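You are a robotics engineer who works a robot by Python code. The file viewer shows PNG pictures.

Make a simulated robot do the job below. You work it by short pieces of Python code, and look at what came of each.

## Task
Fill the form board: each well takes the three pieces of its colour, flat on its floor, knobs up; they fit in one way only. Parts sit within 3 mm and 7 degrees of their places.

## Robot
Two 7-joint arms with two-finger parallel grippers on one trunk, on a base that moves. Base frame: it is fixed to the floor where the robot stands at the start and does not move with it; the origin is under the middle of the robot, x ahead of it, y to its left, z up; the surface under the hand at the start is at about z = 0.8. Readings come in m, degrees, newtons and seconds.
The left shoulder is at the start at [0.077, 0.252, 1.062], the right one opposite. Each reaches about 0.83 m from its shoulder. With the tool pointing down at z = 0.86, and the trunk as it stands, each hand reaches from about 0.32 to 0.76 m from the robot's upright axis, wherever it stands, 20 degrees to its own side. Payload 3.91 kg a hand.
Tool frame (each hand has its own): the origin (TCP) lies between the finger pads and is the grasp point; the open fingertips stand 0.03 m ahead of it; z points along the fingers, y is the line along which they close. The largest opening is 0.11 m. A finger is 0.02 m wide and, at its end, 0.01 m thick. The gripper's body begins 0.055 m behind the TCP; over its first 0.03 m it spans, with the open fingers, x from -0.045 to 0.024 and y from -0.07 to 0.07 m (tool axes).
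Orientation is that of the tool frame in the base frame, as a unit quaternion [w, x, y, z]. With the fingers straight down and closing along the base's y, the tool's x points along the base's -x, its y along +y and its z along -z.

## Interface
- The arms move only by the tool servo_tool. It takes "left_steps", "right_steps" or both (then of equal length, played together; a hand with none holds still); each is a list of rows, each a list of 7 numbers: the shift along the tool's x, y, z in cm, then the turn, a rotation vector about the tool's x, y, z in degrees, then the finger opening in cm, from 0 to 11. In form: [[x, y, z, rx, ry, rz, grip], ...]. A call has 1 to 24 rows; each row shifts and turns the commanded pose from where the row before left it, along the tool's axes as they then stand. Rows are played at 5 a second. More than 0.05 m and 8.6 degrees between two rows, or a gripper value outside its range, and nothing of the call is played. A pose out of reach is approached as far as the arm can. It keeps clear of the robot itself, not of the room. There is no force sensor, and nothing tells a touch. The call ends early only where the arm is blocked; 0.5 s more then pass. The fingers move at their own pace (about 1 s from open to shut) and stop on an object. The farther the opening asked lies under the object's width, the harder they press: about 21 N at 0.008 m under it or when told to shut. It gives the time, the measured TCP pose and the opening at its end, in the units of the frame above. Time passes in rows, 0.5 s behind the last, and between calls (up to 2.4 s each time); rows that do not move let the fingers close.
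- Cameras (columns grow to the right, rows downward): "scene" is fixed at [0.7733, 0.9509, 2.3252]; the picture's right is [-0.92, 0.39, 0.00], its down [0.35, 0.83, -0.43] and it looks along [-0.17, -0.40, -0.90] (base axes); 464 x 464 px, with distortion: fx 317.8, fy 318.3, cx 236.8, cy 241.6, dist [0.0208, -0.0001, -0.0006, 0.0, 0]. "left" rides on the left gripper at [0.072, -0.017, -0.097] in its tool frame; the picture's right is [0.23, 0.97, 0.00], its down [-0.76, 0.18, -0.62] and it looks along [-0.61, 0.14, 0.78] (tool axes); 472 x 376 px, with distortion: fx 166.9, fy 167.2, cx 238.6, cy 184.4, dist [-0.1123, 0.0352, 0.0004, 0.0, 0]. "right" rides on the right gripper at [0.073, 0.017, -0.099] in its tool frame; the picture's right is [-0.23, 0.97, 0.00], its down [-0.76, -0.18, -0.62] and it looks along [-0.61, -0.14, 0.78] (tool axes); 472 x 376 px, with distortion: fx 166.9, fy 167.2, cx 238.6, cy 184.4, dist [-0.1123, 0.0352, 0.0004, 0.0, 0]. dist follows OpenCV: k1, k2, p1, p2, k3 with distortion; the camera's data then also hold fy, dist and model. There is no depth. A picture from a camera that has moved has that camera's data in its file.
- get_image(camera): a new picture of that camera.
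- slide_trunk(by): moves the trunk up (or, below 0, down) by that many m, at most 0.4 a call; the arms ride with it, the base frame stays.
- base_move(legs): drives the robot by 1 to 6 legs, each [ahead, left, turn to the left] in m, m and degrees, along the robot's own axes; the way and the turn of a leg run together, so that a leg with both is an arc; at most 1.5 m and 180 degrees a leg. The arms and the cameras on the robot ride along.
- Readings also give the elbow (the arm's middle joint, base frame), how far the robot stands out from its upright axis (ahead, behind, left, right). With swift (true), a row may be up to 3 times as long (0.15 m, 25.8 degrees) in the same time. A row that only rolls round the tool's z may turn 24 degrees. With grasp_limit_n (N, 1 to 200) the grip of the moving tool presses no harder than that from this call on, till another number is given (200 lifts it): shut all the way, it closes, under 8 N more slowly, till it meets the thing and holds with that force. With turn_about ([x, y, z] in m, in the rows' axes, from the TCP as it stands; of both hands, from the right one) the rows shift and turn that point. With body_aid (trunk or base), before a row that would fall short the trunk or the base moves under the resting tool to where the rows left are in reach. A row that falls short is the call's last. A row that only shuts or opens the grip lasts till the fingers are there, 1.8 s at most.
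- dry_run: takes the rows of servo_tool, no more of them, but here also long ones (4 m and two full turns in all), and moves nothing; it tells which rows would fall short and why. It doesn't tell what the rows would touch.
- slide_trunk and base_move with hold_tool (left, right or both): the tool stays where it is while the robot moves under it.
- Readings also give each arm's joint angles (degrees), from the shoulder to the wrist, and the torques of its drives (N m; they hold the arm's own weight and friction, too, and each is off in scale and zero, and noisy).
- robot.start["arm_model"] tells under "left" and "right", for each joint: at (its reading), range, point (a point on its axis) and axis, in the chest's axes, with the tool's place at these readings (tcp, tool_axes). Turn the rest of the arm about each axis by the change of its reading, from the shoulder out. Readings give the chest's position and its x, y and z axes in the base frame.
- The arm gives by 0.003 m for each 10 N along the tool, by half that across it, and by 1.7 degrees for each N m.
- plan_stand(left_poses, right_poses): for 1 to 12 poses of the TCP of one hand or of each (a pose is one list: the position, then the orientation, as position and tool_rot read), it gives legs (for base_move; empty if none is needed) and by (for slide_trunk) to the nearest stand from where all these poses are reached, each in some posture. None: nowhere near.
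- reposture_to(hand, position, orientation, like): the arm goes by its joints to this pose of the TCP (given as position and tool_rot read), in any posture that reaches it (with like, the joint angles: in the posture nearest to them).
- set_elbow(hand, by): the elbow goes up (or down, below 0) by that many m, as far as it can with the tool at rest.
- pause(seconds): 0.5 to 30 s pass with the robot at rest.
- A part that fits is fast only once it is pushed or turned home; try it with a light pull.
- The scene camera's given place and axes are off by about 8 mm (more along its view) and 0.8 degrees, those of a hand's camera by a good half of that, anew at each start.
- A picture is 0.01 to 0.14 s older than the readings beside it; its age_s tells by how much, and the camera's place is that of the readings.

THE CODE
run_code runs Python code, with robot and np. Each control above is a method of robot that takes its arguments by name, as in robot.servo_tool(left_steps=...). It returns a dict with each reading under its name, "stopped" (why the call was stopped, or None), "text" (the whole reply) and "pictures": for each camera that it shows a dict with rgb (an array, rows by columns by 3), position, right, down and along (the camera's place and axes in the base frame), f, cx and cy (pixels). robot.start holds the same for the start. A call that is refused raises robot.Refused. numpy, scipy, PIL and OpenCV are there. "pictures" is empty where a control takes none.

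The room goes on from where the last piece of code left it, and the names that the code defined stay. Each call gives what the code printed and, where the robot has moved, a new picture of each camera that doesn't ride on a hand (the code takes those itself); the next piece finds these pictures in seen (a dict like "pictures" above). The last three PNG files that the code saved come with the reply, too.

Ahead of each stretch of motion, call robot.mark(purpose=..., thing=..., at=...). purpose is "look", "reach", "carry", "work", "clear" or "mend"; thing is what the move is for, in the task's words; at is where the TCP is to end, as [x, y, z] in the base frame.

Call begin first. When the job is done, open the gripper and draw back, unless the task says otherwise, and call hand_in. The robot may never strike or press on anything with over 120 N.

Request:
begin()

```text
The code runs in /workdir/runs/start0.
time_s: 0.0
left_position: [0.3753, 0.369, 1.0826]
left_tool_rot: [0.0, -0.001, 1.0, 0.0]
left_width: 0.1101
left_joint angles: [27.4, 119.3, 27.7, 117.4, 125.8, -93.8, 37.3]
left_joint torques: [6.31, 10.52, 6.96, -4.05, -0.05, -0.12, 0.02]
left_elbow: [0.1207, 0.536, 1.2331]
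right_position: [0.4297, -0.0357, 1.1084]
right_tool_rot: [0.0, 0.001, 1.0, -0.001]
right_width: 0.1102
right_joint angles: [141.9, 16.2, -72.4, 95.2, -67.8, 110.1, -94.0]
right_joint torques: [16.44, 0.27, 6.05, -2.14, 0.1, 0.0, -0.04]
right_elbow: [0.382, -0.3145, 1.1813]
trunk travel left (down, up): [-0.325, 0.189]
robot x, y, heading: [0.001, -0.0006, -0.0]
stands out: [0.481, 0.311, 0.616, 0.385]
chest position: [0.06, -0.0002, 1.0722]
chest axes: [[0.8457, 0.0, -0.5337], [0.0, 1.0, 0.0], [0.5337, 0.0, 0.8457]]
at 0 s; pictures: scene
```

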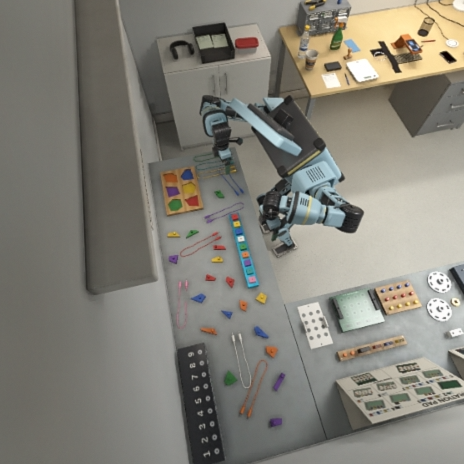

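```python
import cv2, json
from PIL import Image
print(robot.start.keys())
for k,v in robot.start.items():
    if k not in('pictures','text'): print(k,v)
P={}
for c in ['scene','left','right']:
    r=robot.get_image(camera=c)
    p=r['pictures'][c]; P[c]=p
    print(c,{k:v for k,v in p.items() if k!='rgb'})
s=P['scene']['rgb']
Image.fromarray(s[140:464,130:330]).resize((800,1296),Image.BICUBIC).save('s.png')
Image.fromarray(P['left']['rgb']).resize((1416,1128),Image.BICUBIC).save('l.png')
Image.fromarray(P['right']['rgb']).resize((1416,1128),Image.BICUBIC).save('r.png')
```

```text
dict_keys(['stopped', 'text', 'time_s', 'left_position', 'left_tool_rot', 'left_width', 'left_joint angles', 'left_joint torques', 'left_elbow', 'right_position', 'right_tool_rot', 'right_width', 'right_joint angles', 'right_joint torques', 'right_elbow', 'trunk travel left (down, up)', 'robot x, y, heading', 'stands out', 'chest position', 'chest axes', 'pictures', 'arm_model'])
stopped None
time_s 0.0
left_position [0.3753, 0.369, 1.0826]
left_tool_rot [0.0, -0.001, 1.0, 0.0]
left_width 0.1101
left_joint angles [27.4, 119.3, 27.7, 117.4, 125.8, -93.8, 37.3]
left_joint torques [6.31, 10.52, 6.96, -4.05, -0.05, -0.12, 0.02]
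left_elbow [0.1207, 0.536, 1.2331]
right_position [0.4297, -0.0357, 1.1084]
right_tool_rot [0.0, 0.001, 1.0, -0.001]
right_width 0.1102
right_joint angles [141.9, 16.2, -72.4, 95.2, -67.8, 110.1, -94.0]
right_joint torques [16.44, 0.27, 6.05, -2.14, 0.1, 0.0, -0.04]
right_elbow [0.382, -0.3145, 1.1813]
trunk travel left (down, up) [-0.325, 0.189]
robot x, y, heading [0.001, -0.0006, -0.0]
stands out [0.481, 0.311, 0.616, 0.385]
chest position [0.06, -0.0002, 1.0722]
chest axes [[0.8457, 0.0, -0.5337], [0.0, 1.0, 0.0], [0.5337, 0.0, 0.8457]]
arm_model {'left': {'at': [27.35, 119.29, 27.68, 117.44, 125.79, -93.79, 37.3], 'range': [[-66.0, 170.0], [-23.0, 147.0], [-147.0, 147.0], [2.0, 144.0], [-164.0, 164.0], [-115.0, 115.0], [-172.0, 172.0]], 'point': [[0.02, 0.182, 0.0], [0.02, 0.252, 0.0], [-0.0024, 0.3391, 0.0434], [-0.0368, 0.5354, 0.1676], [0.0281, 0.4962, 0.237], [0.161, 0.3701, 0.3373], [0.1904, 0.3701, 0.2908]], 'axis': [[0.0, -1.0, 0.0], [0.8882, 0.0, 0.4595], [0.2248, -0.8721, -0.4346], [0.7675, 0.4333, -0.4725], [-0.6364, 0.6036, -0.4803], [-0.5114, -0.7963, -0.3231], [-0.5341, 0.0, 0.8454]], 'slides': [False, False, False, False, False, False, False], 'tcp': [0.2625, 0.3701, 0.1767], 'tool_axes': [[-0.8454, -0.0013, -0.5341], [-0.0011, 1.0, -0.0007], [0.5341, 0.0, -0.8454]]}, 'right': {'at': [141.85, 16.17, -72.42, 95.2, -67.85, 110.05, -93.97], 'range': [[-66.0, 170.0], [-23.0, 147.0], [-147.0, 147.0], [2.0, 144.0], [-164.0, 164.0], [-115.0, 115.0], [-172.0, 172.0]], 'point': [[0.02, -0.182, 0.0], [0.02, -0.252, 0.0], [0.0792, -0.2798, 0.0754], [0.2152, -0.3172, 0.2632], [0.2203, -0.2309, 0.3188], [0.1937, -0.0352, 0.3868], [0.2231, -0.0352, 0.3403]], 'axis': [[0.0, -1.0, 0.0], [0.7864, 0.0, -0.6177], [0.5933, -0.2784, 0.7553], [-0.8016, -0.2901, 0.5227], [-0.127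, 0.9371, 0.3253], [-0.8433, 0.0706, -0.5328], [0.5341, 0.0, -0.8454]], 'slides': [False, False, False, False, False, False, False], 'tcp': [0.2952, -0.0352, 0.2262], 'tool_axes': [[-0.8454, 0.0013, -0.5341], [0.0011, 1.0, 0.0007], [0.5341, 0.0, -0.8454]]}}
scene {'position': array([0.7733, 0.9509, 2.3252]), 'right': array([-0.9194,  0.3934,  0.    ]), 'down': array([ 0.3546,  0.8289, -0.4326]), 'along': array([-0.1702, -0.3977, -0.9016]), 'f': 317.8, 'cx': 236.8, 'cy': 241.6, 'fy': 318.3, 'dist': array([ 0.0208, -0.0001, -0.0006,  0.    ,  0.    ]), 'model': 'radial', 'age_s': 0.029}
left {'position': array([0.3039, 0.3543, 1.1799]), 'right': array([-2.281e-01,  9.736e-01, -3.000e-04]), 'down': array([0.761 , 0.1784, 0.6237]), 'along': array([ 0.6073,  0.1421, -0.7816]), 'f': 166.9, 'cx': 238.6, 'cy': 184.4, 'fy': 167.2, 'dist': array([-0.1123,  0.0352,  0.0004,  0.    ,  0.    ]), 'model': 'radial', 'age_s': 0.054}
right {'position': array([ 0.3589, -0.0177,  1.2039]), 'right': array([ 0.2296,  0.9732, -0.    ]), 'down': array([ 0.761 , -0.1795,  0.6234]), 'along': array([ 0.6067, -0.1431, -0.7819]), 'f': 166.9, 'cx': 238.6, 'cy': 184.4, 'fy': 167.2, 'dist': array([-0.1123,  0.0352,  0.0004,  0.    ,  0.    ]), 'model': 'radial', 'age_s': 0.035}
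at 0 s; pictures: s.png, l.png, r.png
```

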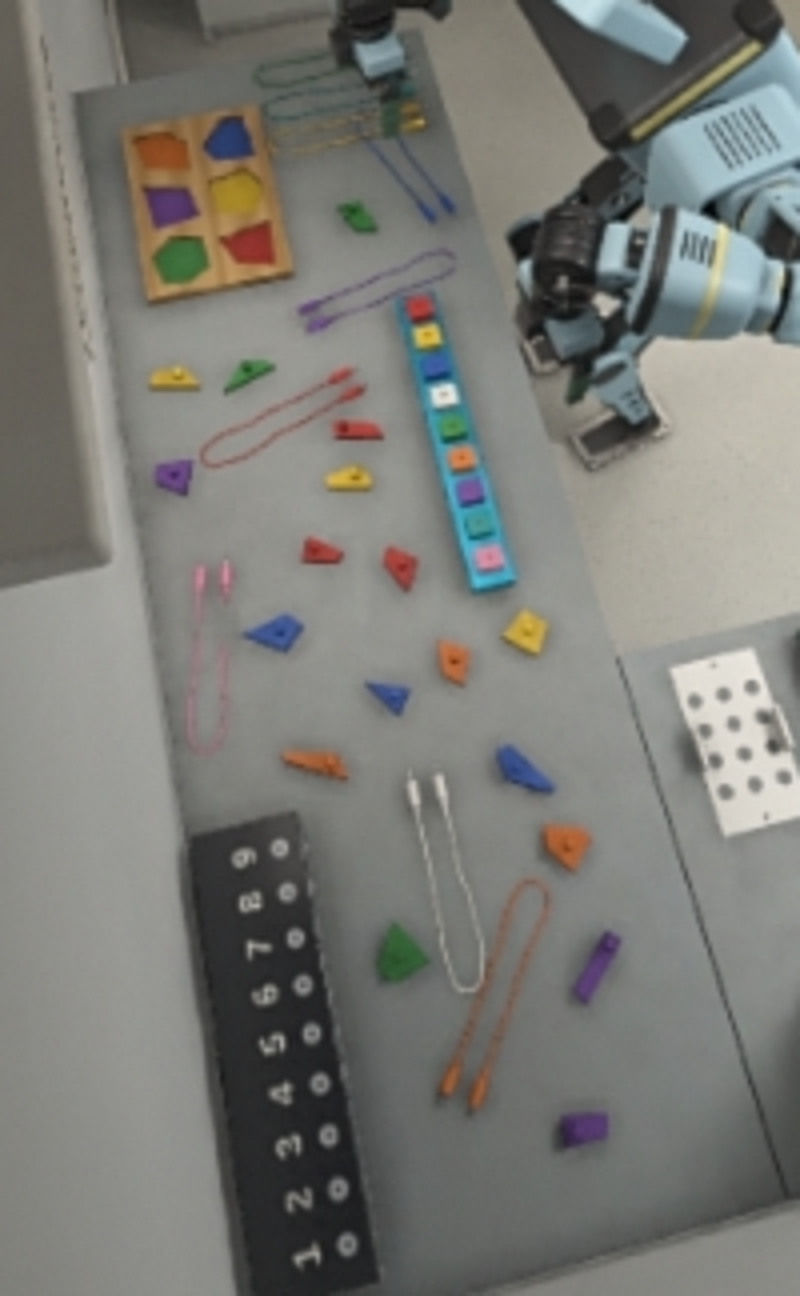

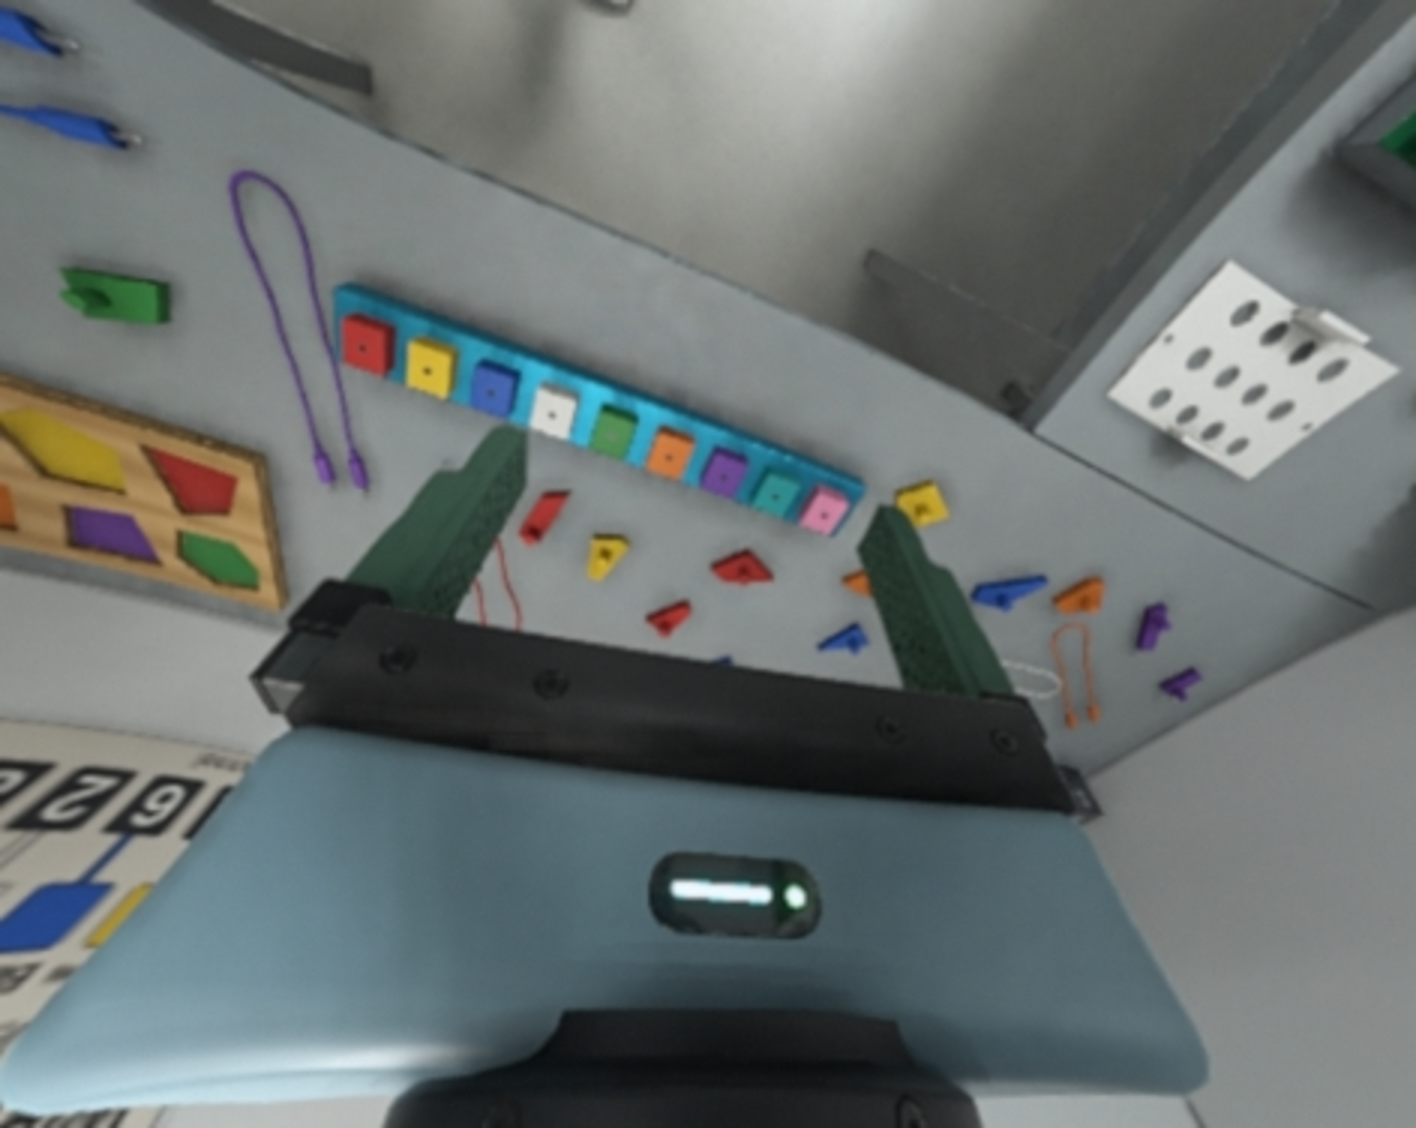

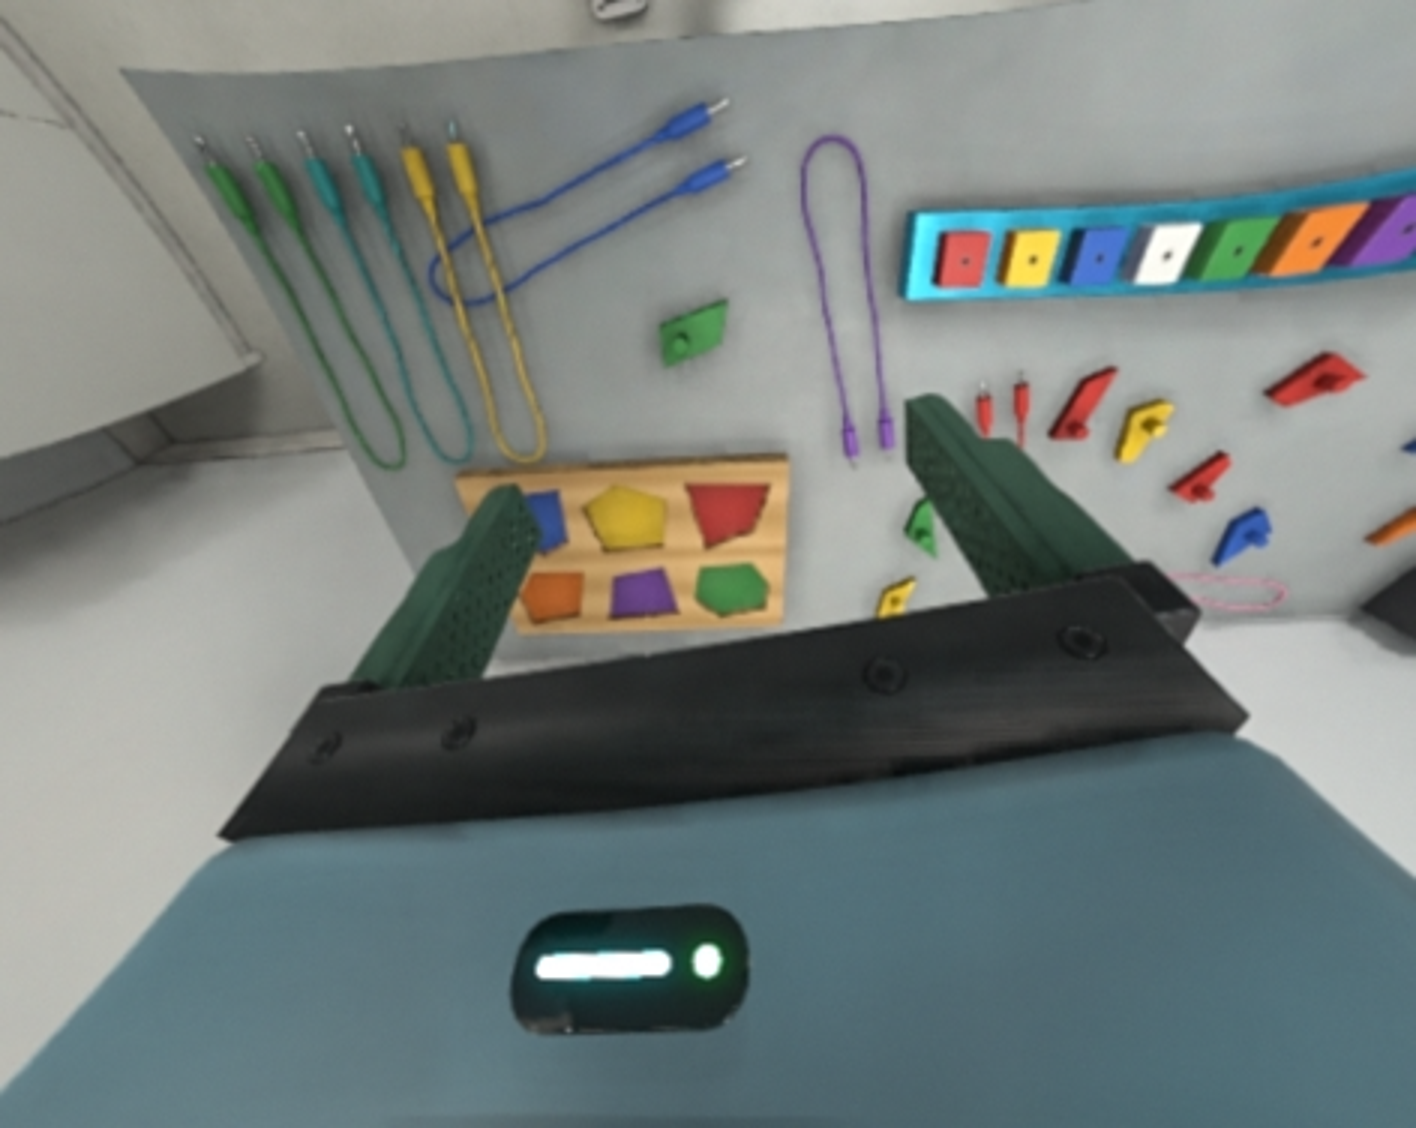

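```python
import time, pickle, os
from scipy.spatial.transform import Rotation as Rot
def camR(p): 
    M=np.array([p['right'],p['down'],p['along']]).T
    u,s,vt=np.linalg.svd(M); return u@vt
def Kof(p): return np.array([[p['f'],0,p['cx']],[0,p['fy'],p['cy']],[0,0,1.]])
def proj(p,X,R=None,t=None):
    R=camR(p) if R is None else R; t=p['position'] if t is None else t
    X=np.asarray(X,float); c=(X-t)@R
    z=np.maximum(c[...,2],1e-4); x=c[...,0]/z; y=c[...,1]/z
    k1,k2,p1,p2,k3=p['dist']; r2=x*x+y*y
    d=1+k1*r2+k2*r2*r2+k3*r2**3
    xd=x*d+2*p1*x*y+p2*(r2+2*x*x); yd=y*d+p1*(r2+2*y*y)+2*p2*x*y
    return np.stack([p['f']*xd+p['cx'],p['fy']*yd+p['cy']],-1)
def ray(p,uv,R=None):
    R=camR(p) if R is None else R
    uv=np.asarray(uv,float); sh=uv.shape[:-1]
    n=cv2.undistortPointsIter(uv.reshape(-1,1,2),Kof(p),np.array(p['dist'],float),None,None,(3,50,1e-9)).reshape(-1,2)
    d=np.c_[n,np.ones(len(n))]@R.T
    return d.reshape(sh+(3,))
def back(p,uv,z,R=None,t=None):
    t=p['position'] if t is None else t
    d=ray(p,uv,R); s=(z-t[2])/d[...,2]
    return t+d*s[...,None]
def topmap(p,x0,x1,y0,y1,z,res=0.001,R=None,t=None,interp=cv2.INTER_CUBIC):
    # picture: up = +x, left = +y
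    xs=np.arange(x1,x0,-res); ys=np.arange(y1,y0,-res)
    X=np.stack(np.broadcast_arrays(xs[:,None],ys[None,:],z),-1)
    uv=proj(p,X,R,t).astype(np.float32)
    return cv2.remap(p['rgb'],uv[...,0],uv[...,1],interp)
def grid(im,x0,x1,y0,y1,res,step=0.1):
    im=im.copy()
    for x in np.arange(np.ceil(x0/step)*step,x1,step):
        r=int(round((x1-x)/res)); cv2.line(im,(0,r),(12,r),(255,255,0),1); cv2.putText(im,'%.2f'%x,(14,r+4),0,0.4,(255,255,0),1)
        for y in np.arange(np.ceil(y0/step)*step,y1,step):
            c=int(round((y1-y)/res)); cv2.drawMarker(im,(c,r),(255,255,255),0,5,1)
    for y in np.arange(np.ceil(y0/step)*step,y1,step):
        c=int(round((y1-y)/res)); cv2.putText(im,'%.2f'%y,(c-14,12),0,0.4,(255,255,0),1)
    return im
B=(0.2,1.05,-0.5,1.4)
for c in P:
    Image.fromarray(grid(topmap(P[c],*B,0.8,0.00125),*B,0.00125)).save(c+'_top.png')
```

```text
at 0 s; pictures: scene_top.png, left_top.png, right_top.png
```

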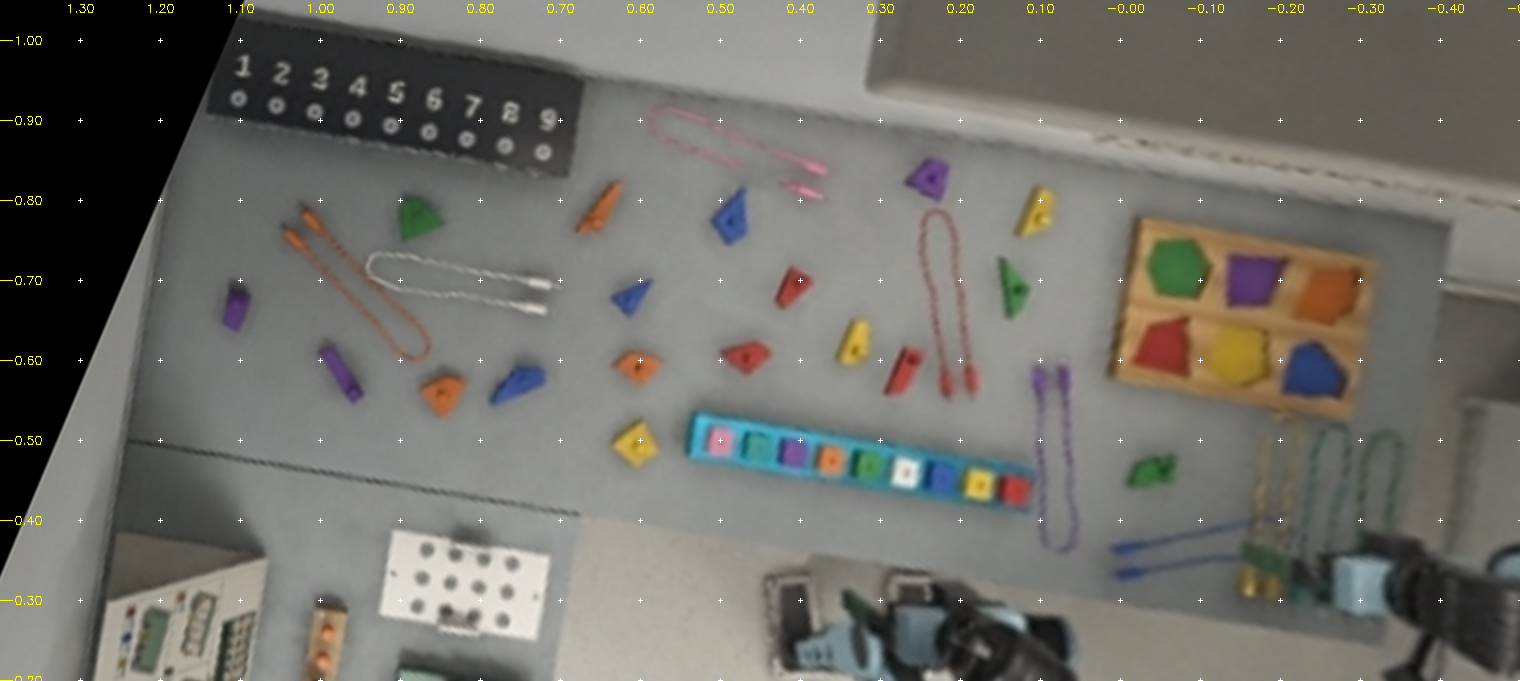

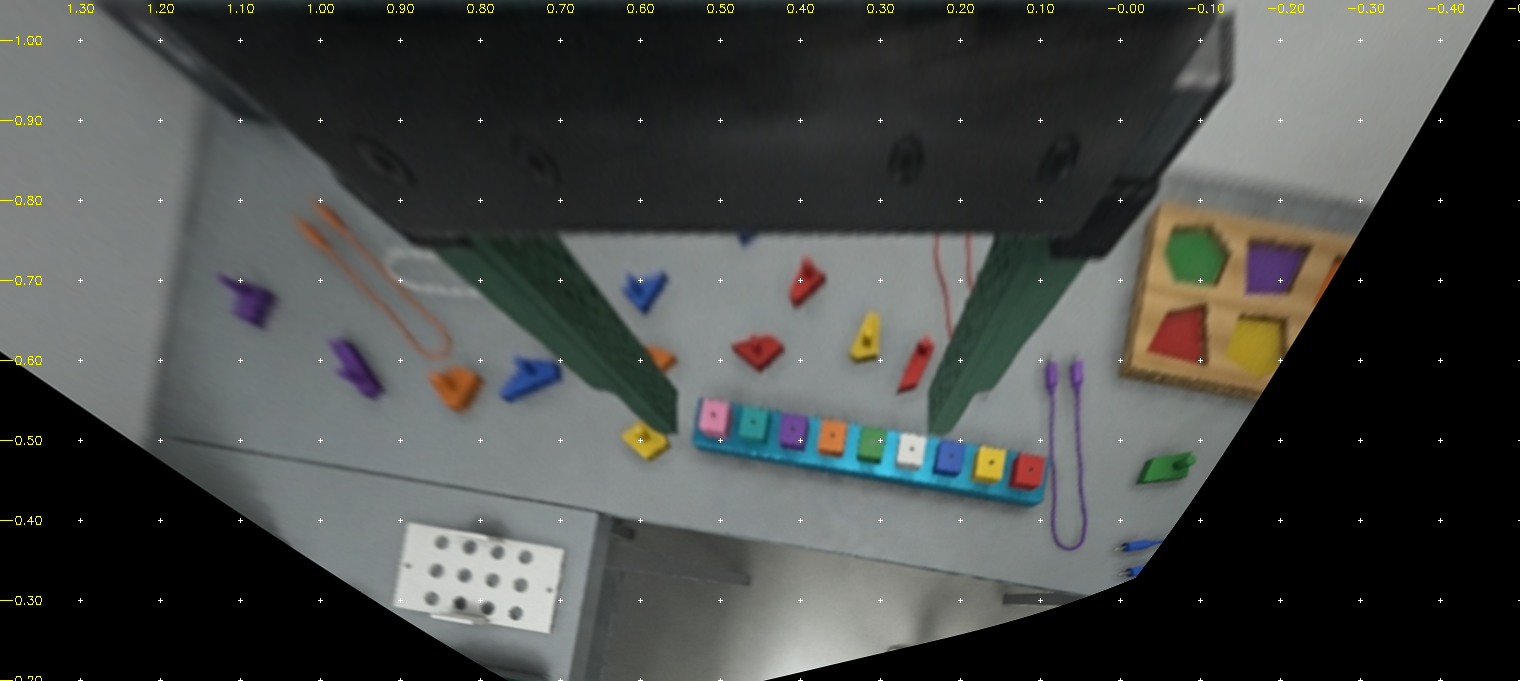

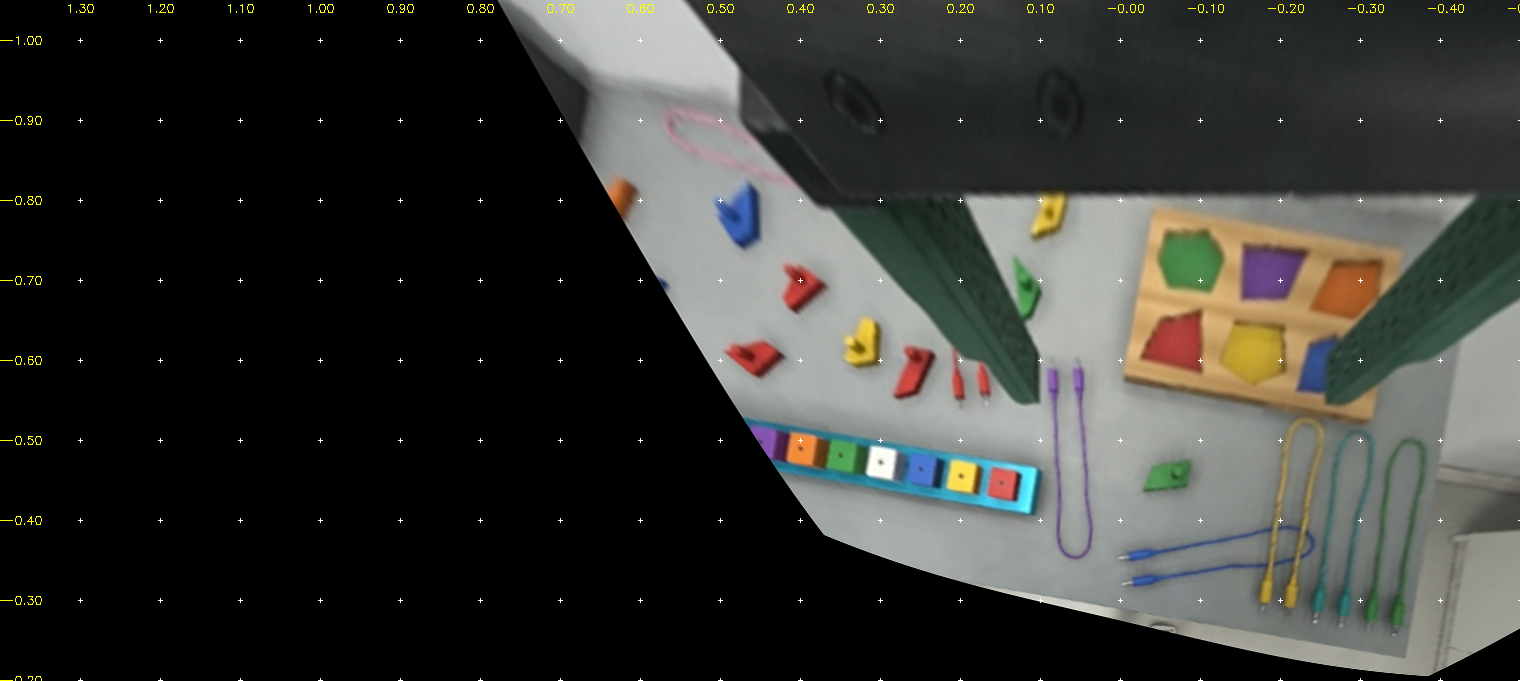

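```python
def crop(p,u0,v0,u1,v1,s,interp=Image.BICUBIC):
    a=p['rgb'] if isinstance(p,dict) else p
    return Image.fromarray(a[v0:v1,u0:u1]).resize(((u1-u0)*s,(v1-v0)*s),interp)
crop(P['right'],145,90,275,220,9,Image.NEAREST).save('a.png')
crop(P['right'],290,105,472,215,8).save('b.png')
crop(P['scene'],190,70,400,320,5).save('c.png')
```

```text
at 0 s; pictures: a.png, b.png, c.png
```

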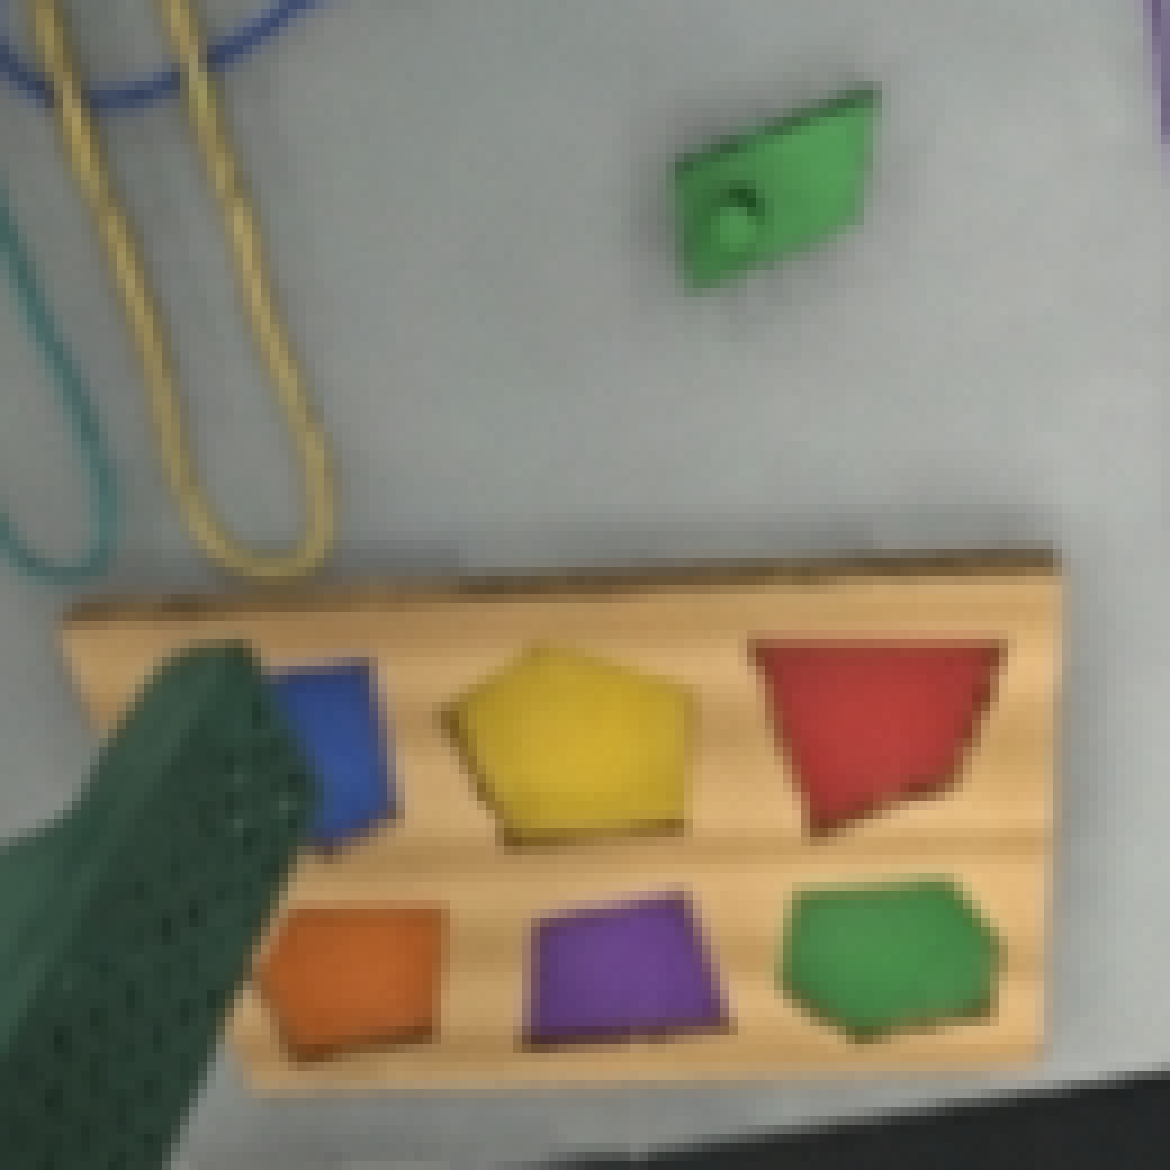

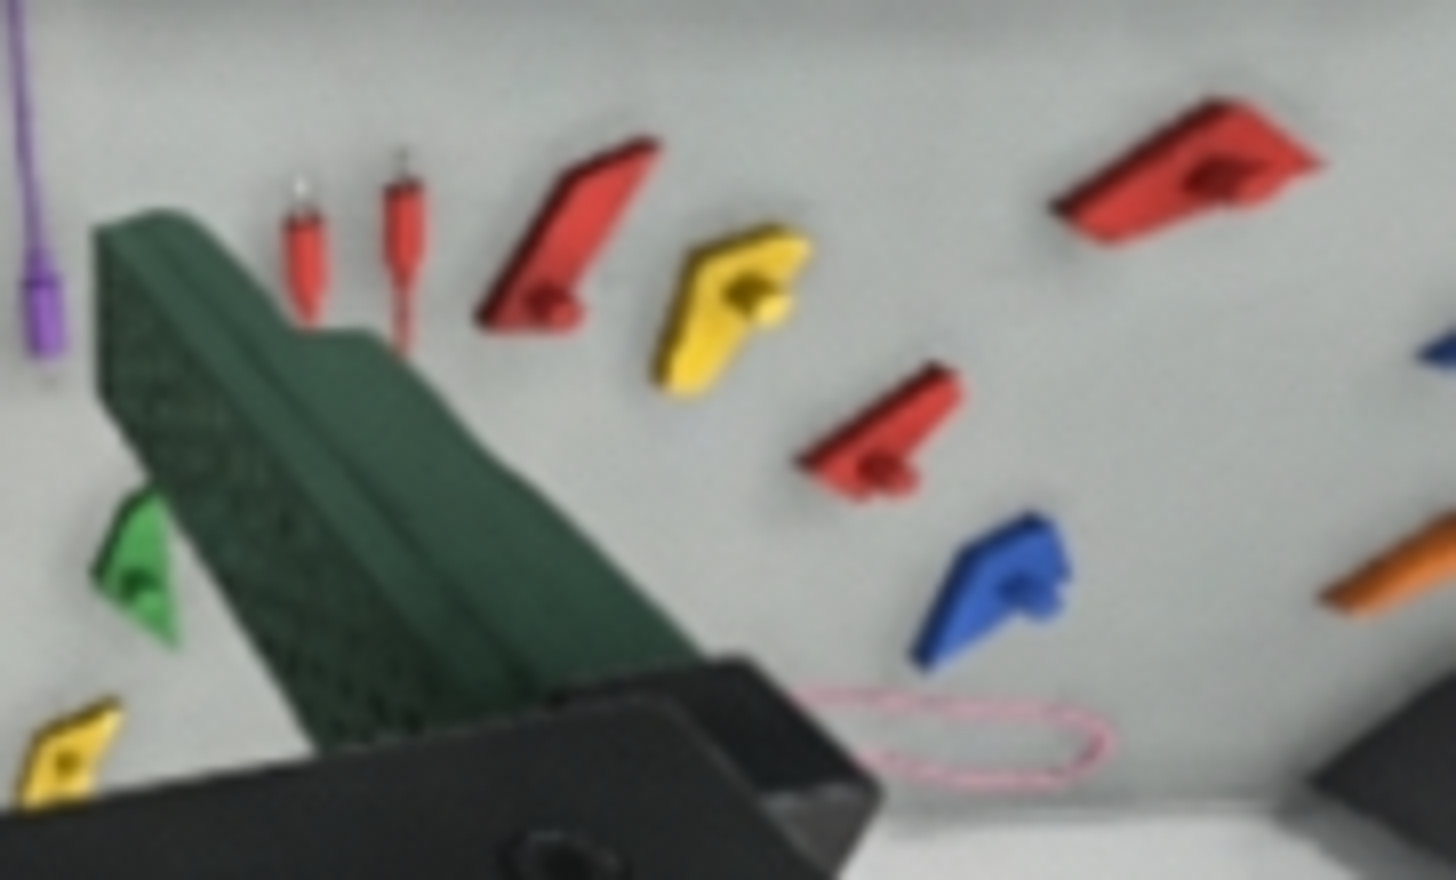

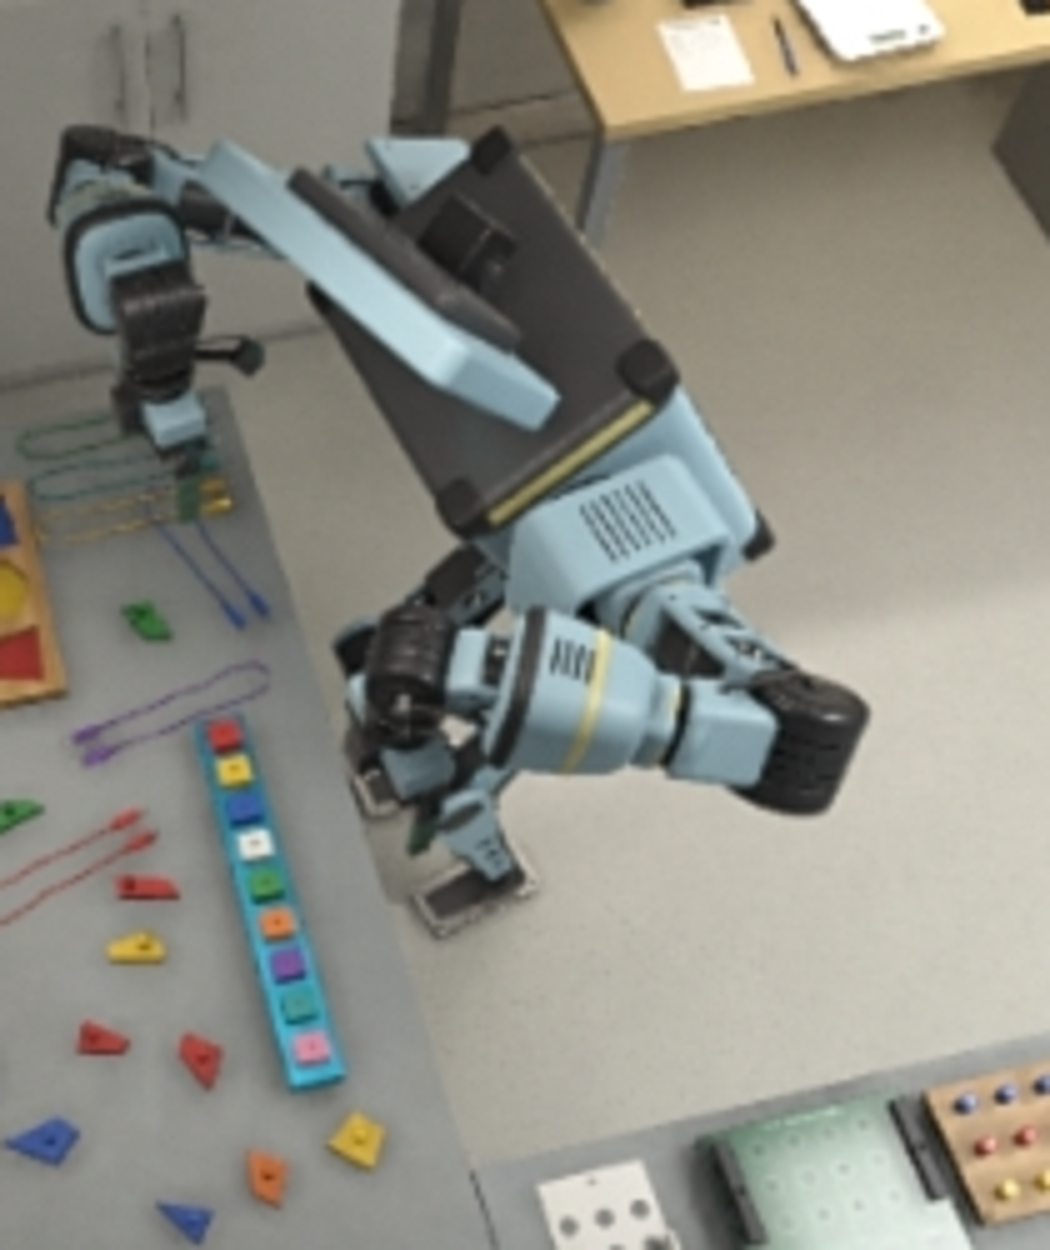

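```python
SC={'G1':(0.462,-0.041),'G2':(0.69,0.135),'G3':(0.777,0.877),'Y1':(0.785,0.103),'Y2':(0.62,0.331),'Y3':(0.497,0.605),
'R1':(0.587,0.27),'R2':(0.693,0.409),'R3':(0.605,0.467),'B1':(0.778,0.486),'B2':(0.68,0.61),'B3':(0.572,0.752),
'O1':(0.592,0.603),'O2':(0.79,0.649),'O3':(0.558,0.846),'P1':(0.827,0.238),'P2':(0.584,0.973),'P3':(0.665,1.104)}
tiles=[]
for k,(x,y) in SC.items():
    t=topmap(P['scene'],x-0.06,x+0.06,y-0.06,y+0.06,0.805,0.0005)[:240,:240].copy()
    cv2.putText(t,k,(3,14),0,0.5,(255,255,255),1); tiles.append(t)
im=np.vstack([np.hstack([tiles[c*3+r] for c in range(6)]) for r in range(3)])
Image.fromarray(im).save('a.png')
Image.fromarray(topmap(P['right'],0.5,0.82,-0.38,0.02,0.812,0.0005/1.5)).save('b.png')
crop(P['scene'],0,0,240,464,3).save('c.png')
```

```text
at 0 s; pictures: a.png, b.png, c.png
```

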